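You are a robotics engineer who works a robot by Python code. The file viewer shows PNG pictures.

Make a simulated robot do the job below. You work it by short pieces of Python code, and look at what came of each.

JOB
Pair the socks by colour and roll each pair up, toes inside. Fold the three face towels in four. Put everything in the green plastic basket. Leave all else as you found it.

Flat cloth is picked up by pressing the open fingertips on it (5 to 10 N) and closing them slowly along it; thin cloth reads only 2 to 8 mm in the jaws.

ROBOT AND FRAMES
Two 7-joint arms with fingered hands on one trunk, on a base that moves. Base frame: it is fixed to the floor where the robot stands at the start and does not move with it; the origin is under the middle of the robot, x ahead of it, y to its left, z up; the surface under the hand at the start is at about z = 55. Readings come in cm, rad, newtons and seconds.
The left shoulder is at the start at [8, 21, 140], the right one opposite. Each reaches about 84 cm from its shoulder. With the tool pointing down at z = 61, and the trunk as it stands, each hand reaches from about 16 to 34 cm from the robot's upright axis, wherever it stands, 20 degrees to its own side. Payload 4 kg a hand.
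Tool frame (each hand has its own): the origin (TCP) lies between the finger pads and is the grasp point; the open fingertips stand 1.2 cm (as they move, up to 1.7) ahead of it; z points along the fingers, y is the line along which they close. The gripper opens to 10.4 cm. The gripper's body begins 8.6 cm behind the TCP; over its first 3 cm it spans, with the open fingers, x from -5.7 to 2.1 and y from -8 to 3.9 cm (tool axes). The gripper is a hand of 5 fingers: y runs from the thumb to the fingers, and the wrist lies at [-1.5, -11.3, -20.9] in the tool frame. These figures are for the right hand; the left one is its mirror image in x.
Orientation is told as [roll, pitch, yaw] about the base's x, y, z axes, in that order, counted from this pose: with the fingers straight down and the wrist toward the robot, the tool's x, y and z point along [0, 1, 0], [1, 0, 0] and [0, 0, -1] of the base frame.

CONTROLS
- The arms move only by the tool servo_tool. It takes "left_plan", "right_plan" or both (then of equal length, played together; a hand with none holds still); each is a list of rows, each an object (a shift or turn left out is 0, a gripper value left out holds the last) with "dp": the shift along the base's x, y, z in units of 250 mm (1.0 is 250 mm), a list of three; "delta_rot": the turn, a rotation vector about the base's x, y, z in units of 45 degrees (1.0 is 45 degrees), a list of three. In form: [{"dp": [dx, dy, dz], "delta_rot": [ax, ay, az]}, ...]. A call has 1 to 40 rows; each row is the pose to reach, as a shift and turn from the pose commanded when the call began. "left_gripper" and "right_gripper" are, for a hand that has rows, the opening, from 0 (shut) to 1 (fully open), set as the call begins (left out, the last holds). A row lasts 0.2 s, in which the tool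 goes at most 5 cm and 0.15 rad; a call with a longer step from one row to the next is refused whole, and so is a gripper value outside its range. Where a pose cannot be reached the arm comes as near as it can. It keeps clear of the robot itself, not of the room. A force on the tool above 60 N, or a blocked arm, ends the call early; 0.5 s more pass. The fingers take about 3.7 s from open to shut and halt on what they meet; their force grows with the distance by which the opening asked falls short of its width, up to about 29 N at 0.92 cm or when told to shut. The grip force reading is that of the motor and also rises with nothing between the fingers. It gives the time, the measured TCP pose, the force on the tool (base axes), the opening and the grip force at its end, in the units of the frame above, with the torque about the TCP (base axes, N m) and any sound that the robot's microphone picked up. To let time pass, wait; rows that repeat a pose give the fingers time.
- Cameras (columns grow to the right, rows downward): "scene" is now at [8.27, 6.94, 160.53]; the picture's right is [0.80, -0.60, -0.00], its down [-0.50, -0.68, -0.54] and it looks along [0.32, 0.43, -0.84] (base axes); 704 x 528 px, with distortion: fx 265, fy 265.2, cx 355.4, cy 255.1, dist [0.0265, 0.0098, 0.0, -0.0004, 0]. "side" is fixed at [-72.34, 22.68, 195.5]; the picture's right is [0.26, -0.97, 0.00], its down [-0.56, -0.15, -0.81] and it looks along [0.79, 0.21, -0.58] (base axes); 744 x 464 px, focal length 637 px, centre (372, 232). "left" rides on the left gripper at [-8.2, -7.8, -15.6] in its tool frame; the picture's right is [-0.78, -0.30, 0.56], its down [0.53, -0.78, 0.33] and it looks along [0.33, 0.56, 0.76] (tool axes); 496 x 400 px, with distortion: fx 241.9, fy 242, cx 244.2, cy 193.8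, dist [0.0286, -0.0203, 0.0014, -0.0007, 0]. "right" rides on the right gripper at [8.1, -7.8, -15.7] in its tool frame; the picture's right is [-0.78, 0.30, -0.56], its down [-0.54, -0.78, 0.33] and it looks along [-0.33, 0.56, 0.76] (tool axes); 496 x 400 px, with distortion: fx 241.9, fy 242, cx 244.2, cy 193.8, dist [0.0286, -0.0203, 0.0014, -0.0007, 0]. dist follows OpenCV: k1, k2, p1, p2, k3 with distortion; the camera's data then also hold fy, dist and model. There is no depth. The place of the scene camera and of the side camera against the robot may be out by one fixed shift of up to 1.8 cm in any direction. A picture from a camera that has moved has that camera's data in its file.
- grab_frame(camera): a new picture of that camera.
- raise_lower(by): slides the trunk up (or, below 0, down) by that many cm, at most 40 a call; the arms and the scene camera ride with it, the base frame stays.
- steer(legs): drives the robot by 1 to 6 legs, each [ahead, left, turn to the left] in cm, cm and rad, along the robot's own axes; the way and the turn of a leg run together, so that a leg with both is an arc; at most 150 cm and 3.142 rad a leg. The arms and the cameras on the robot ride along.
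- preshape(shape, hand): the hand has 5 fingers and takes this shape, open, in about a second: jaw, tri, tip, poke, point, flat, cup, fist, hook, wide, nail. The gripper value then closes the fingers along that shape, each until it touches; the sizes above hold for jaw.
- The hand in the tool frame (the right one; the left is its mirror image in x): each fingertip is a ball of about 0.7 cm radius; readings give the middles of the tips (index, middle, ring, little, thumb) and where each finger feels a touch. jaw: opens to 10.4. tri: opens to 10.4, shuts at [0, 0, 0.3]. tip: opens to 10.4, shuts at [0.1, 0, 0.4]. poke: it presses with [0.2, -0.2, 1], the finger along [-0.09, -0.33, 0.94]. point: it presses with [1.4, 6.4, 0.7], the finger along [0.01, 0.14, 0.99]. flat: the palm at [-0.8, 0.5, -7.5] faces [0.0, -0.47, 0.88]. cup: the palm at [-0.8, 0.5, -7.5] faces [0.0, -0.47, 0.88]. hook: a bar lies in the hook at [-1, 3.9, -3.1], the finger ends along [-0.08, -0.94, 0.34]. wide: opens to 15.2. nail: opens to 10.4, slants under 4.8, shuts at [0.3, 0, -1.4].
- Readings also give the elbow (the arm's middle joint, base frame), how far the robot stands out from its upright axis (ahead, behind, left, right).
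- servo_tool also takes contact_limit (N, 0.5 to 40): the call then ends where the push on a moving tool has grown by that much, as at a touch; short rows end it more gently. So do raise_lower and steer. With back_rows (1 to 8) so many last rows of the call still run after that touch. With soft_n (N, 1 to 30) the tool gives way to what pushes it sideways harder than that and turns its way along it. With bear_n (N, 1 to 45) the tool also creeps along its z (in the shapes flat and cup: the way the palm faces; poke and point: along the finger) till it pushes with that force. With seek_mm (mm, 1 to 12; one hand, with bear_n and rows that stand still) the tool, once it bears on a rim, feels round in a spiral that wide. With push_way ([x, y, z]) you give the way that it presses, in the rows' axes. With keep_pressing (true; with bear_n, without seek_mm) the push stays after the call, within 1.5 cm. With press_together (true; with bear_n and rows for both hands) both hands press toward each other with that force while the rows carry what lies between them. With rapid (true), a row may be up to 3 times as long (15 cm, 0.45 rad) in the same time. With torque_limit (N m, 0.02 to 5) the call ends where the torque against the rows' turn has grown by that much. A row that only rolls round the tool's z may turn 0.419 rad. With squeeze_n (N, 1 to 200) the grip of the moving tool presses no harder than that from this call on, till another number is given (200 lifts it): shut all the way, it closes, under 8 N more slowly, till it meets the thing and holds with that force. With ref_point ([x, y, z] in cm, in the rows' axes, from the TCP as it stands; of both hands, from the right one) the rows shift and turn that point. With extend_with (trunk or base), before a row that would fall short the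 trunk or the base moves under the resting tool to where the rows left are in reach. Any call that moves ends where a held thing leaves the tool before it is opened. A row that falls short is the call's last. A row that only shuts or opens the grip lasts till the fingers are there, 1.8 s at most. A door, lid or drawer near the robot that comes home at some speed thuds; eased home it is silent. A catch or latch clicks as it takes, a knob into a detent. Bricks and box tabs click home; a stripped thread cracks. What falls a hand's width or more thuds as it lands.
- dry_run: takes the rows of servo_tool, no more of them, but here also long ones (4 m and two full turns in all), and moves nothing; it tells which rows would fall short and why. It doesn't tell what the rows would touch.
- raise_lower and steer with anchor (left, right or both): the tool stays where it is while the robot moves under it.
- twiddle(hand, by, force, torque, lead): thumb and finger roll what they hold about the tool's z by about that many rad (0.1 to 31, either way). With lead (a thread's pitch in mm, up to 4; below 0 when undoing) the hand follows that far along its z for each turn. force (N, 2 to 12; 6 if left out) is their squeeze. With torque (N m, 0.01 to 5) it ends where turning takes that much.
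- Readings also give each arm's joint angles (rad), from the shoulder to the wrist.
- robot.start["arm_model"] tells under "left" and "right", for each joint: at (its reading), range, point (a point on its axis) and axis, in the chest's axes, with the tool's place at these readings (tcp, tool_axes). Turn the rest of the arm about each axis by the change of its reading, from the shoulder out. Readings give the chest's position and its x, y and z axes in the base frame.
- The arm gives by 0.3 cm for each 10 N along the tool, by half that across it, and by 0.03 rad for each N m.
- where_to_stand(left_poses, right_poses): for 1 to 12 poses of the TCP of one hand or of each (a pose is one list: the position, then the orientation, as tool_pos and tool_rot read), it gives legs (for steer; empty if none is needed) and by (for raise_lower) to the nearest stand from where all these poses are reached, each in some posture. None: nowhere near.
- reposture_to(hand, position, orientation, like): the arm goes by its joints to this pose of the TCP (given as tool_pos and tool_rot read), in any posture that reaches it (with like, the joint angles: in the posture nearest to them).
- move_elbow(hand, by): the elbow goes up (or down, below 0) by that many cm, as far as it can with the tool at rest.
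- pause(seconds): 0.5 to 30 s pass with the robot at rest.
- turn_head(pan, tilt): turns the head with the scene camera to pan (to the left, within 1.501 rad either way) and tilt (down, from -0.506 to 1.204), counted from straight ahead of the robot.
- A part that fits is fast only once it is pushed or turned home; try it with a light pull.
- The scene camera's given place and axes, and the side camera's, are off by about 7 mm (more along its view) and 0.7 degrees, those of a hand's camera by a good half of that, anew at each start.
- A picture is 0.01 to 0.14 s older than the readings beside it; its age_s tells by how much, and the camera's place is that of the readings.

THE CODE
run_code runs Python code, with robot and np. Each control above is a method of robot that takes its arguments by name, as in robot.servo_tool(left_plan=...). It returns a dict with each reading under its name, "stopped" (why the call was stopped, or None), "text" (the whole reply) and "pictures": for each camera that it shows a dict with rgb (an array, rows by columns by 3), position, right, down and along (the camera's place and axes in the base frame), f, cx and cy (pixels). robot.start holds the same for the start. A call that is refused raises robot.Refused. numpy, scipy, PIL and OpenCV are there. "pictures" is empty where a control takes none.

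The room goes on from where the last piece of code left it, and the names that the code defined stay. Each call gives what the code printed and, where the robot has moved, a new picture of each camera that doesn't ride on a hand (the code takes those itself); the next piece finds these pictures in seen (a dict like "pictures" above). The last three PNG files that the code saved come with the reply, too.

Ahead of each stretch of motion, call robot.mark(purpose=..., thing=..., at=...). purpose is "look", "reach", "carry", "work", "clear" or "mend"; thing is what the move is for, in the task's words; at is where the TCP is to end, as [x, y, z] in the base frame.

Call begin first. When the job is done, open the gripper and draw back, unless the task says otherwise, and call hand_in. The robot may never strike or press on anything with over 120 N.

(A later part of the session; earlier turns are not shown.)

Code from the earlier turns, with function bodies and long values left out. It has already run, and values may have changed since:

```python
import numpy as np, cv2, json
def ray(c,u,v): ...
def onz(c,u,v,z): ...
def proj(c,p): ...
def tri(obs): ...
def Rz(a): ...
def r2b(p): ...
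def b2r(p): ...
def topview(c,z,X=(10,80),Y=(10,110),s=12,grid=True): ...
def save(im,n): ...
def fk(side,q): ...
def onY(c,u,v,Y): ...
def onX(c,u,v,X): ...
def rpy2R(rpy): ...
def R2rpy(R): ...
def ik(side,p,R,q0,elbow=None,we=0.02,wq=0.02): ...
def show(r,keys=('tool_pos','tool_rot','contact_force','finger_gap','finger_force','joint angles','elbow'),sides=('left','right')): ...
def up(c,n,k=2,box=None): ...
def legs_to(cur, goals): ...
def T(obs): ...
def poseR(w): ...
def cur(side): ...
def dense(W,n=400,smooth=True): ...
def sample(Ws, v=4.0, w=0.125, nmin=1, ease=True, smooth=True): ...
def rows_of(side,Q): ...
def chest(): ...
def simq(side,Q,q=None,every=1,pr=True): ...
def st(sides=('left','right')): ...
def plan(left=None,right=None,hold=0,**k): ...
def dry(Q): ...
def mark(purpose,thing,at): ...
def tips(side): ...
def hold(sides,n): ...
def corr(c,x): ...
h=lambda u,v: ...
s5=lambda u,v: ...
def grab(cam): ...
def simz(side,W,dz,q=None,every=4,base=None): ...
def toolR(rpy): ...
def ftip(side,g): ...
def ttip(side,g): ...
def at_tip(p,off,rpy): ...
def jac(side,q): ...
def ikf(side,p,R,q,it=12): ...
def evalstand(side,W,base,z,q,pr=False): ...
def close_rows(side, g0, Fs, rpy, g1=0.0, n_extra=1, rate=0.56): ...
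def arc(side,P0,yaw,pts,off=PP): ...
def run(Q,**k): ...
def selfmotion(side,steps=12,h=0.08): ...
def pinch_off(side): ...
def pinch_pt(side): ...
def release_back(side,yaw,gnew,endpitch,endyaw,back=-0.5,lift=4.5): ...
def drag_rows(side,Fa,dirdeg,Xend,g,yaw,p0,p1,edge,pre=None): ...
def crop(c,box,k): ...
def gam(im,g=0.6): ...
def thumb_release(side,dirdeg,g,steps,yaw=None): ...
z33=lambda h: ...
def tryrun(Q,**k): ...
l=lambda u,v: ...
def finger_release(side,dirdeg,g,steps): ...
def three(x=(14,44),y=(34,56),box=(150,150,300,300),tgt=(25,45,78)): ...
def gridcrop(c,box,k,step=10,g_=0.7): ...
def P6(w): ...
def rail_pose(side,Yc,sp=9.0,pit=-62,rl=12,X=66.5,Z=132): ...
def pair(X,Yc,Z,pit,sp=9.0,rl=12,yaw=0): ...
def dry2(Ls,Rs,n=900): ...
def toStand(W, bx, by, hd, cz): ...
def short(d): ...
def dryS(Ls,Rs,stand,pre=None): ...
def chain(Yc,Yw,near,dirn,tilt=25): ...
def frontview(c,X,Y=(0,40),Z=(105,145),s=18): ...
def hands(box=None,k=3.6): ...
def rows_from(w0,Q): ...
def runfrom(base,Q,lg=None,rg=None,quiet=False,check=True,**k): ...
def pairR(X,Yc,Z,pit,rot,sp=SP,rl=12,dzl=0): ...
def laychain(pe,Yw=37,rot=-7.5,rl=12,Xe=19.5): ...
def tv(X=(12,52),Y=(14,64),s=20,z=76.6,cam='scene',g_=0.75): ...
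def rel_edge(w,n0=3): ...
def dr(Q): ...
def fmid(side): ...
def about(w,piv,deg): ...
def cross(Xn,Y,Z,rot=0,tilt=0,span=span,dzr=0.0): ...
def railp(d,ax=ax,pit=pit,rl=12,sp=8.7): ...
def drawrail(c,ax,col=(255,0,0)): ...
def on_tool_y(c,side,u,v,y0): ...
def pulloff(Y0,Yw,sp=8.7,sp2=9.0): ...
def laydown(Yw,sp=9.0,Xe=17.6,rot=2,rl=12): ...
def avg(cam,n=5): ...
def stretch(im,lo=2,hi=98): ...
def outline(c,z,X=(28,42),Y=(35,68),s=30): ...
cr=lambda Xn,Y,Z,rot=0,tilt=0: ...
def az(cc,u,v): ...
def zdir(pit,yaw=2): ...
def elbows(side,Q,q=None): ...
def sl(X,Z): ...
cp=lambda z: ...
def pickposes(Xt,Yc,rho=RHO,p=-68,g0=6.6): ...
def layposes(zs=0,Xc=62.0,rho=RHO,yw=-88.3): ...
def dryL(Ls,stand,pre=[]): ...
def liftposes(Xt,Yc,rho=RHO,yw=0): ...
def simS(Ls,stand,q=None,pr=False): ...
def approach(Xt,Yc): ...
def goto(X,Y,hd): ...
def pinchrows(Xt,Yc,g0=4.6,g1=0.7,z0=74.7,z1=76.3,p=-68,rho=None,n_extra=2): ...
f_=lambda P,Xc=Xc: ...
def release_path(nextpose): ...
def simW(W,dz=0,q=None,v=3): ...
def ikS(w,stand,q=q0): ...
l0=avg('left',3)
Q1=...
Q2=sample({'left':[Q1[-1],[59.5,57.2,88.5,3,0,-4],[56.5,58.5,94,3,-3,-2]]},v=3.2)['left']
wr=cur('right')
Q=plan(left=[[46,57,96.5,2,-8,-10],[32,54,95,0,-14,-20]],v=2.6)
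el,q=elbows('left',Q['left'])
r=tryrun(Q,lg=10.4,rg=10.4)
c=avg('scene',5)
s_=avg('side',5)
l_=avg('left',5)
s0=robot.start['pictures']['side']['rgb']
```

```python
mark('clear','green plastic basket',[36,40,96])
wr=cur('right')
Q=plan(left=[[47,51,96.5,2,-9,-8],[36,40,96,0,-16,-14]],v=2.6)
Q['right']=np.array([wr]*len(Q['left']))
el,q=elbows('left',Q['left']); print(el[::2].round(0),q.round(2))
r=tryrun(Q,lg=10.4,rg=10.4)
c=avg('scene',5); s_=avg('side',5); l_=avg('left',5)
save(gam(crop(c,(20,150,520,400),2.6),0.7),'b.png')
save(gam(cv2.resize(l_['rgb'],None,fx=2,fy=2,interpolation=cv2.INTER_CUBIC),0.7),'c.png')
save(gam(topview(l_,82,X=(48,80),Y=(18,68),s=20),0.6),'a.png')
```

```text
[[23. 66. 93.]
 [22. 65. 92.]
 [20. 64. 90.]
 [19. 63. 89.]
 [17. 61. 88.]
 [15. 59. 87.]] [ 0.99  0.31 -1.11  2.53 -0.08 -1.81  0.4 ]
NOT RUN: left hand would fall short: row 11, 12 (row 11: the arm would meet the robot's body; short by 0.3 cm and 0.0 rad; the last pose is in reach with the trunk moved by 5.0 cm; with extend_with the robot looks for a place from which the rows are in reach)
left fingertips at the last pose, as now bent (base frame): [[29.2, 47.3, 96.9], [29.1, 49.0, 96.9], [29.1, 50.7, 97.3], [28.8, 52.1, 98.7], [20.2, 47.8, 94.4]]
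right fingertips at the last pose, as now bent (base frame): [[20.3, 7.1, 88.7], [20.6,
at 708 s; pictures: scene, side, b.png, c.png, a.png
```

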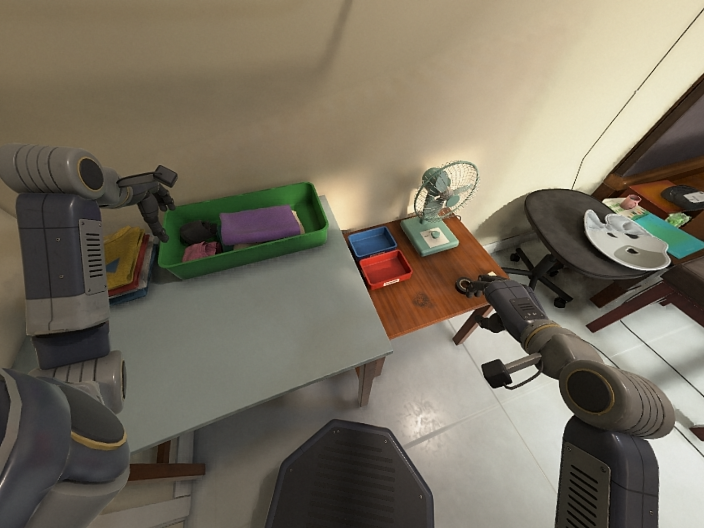

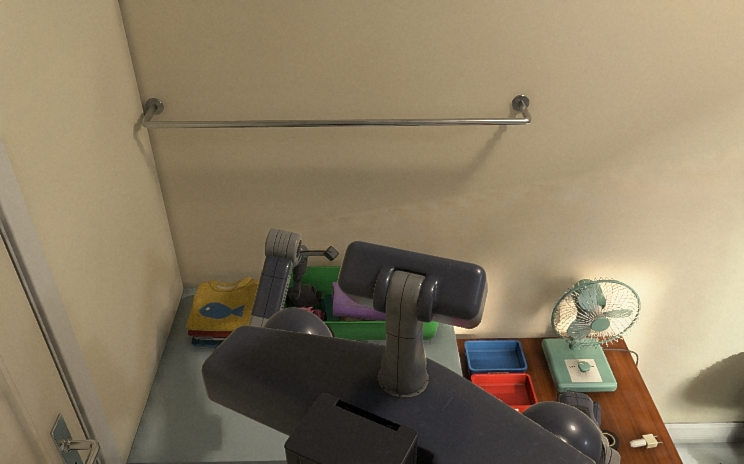

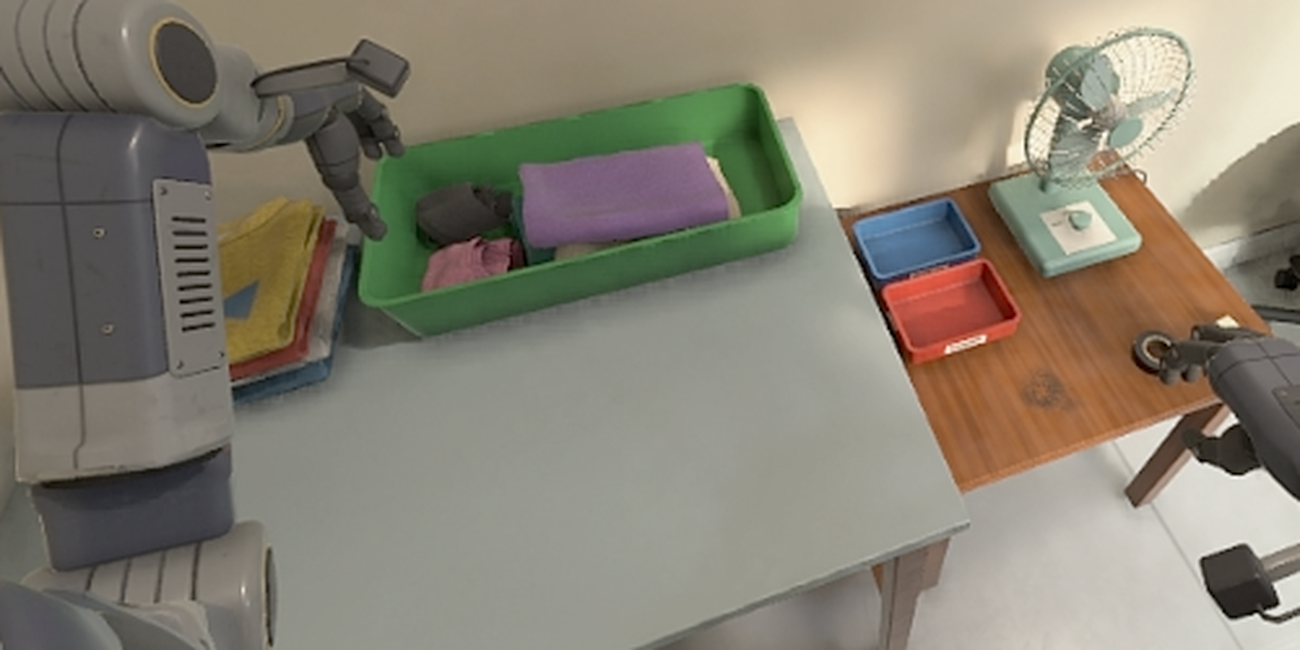

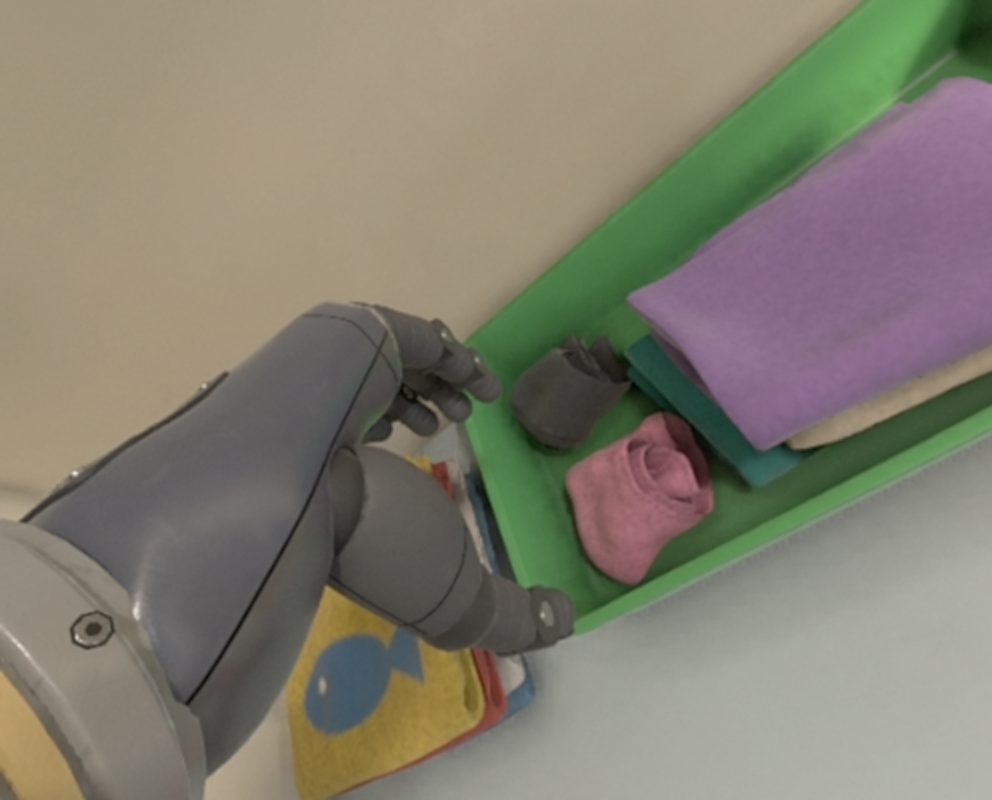

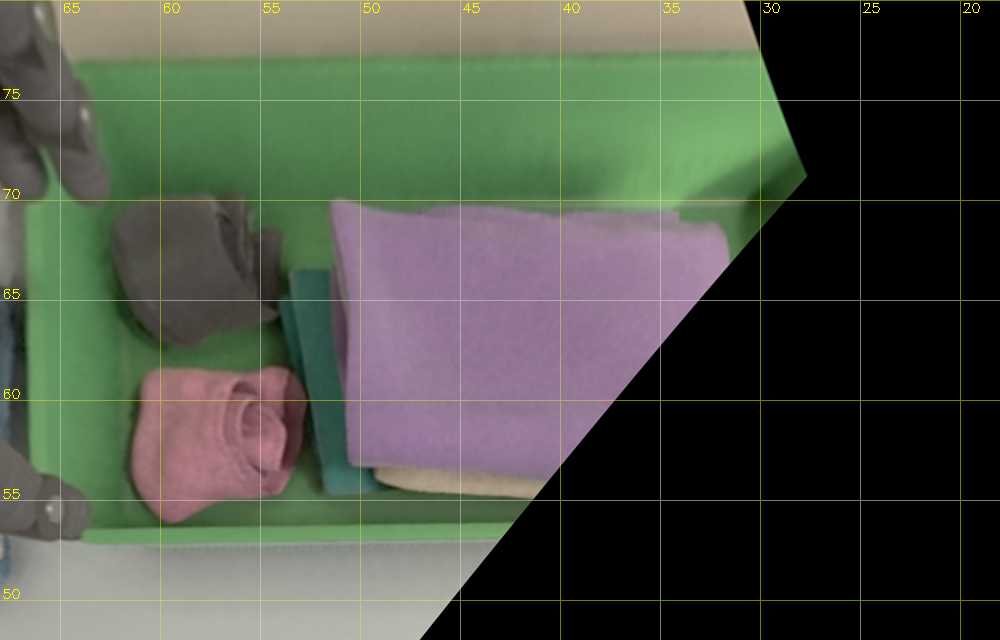

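```python
wr=cur('right')
for endp in ([39,33,97,0,-15,-14],[41,34,97,0,-14,-14],[42,32,97,0,-12,-14]):
    Q=plan(left=[[48.5,48,97,2,-8,-8],endp],v=2.8)
    Q['right']=np.array([wr]*len(Q['left']))
    d=dr(Q); print(endp,d)
    if d=='OK': break
if d=='OK':
    mark('clear','green plastic basket',endp)
    r=tryrun(Q,lg=10.4,rg=10.4)
    c=avg('scene',5); l_=avg('left',5)
    save(gam(cv2.resize(l_['rgb'],None,fx=2,fy=2,interpolation=cv2.INTER_CUBIC),0.7),'c.png')
    save(gam(topview(l_,82,X=(48,80),Y=(18,68),s=20),0.6),'a.png')
```

```text
[39, 33, 97, 0, -15, -14] OK
t 711.1 stopped: None chest z 115.15
  left [39.1, 33.0, 97.0, 0.0, -15.0, -14.2] F [1.0, 0.5, -1.2] gap 10.39 gf 0.0 q [0.63, 0.66, -1.04, 2.3, -0.01, -1.92, 0.74] elb [25.0, 57.0, 91.0]
  right [19.1, 1.5, 88.1, 0.1, -23.8, -10.3] F [0.4, -0.1, -0.3] gap 9.66 gf 0.1 q [-0.25, -0.3, 0.51, 2.32, 0.61, -1.08, -0.45] elb [-21.0, 18.0, 87.0]
at 712 s; pictures: scene, side, c.png, a.png
```

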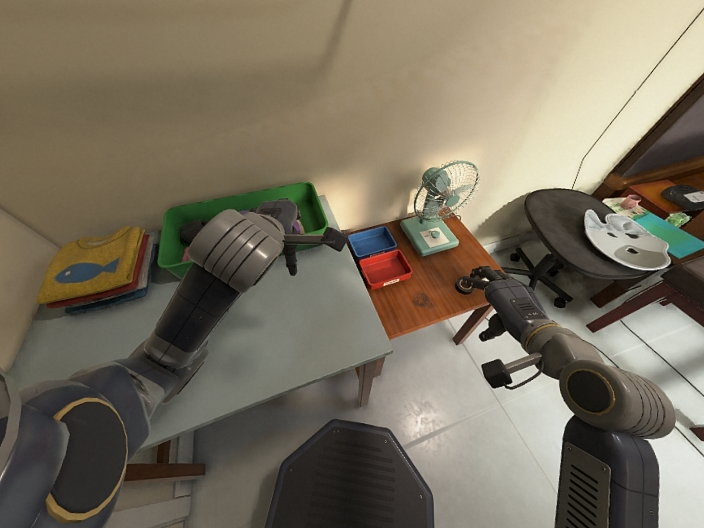

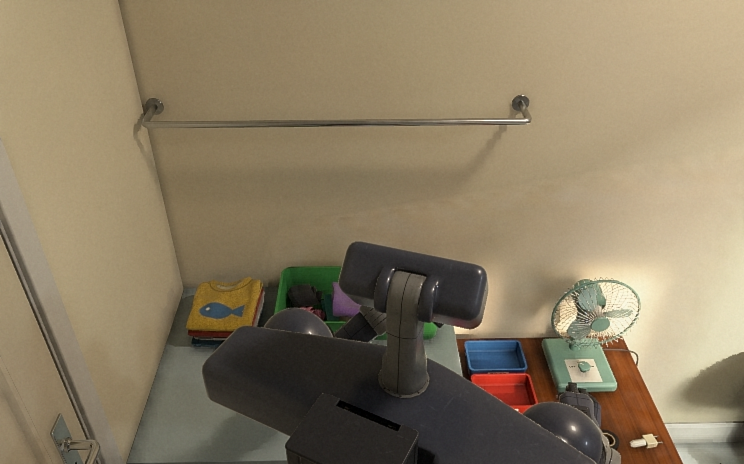

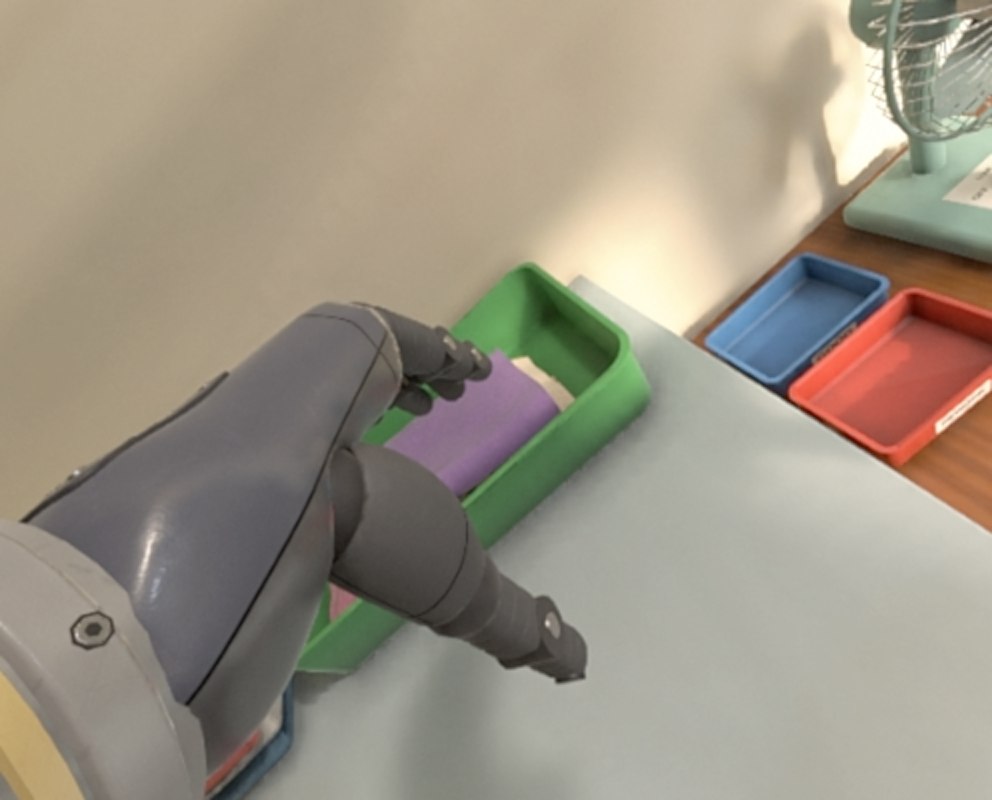

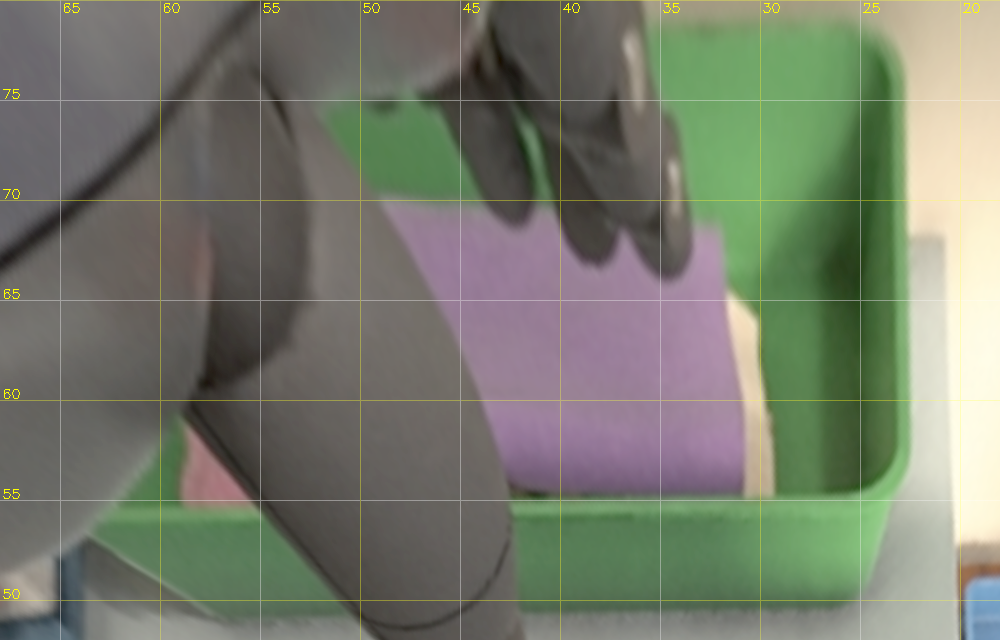

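Request:
hand_in()

```text
Handed in.
```

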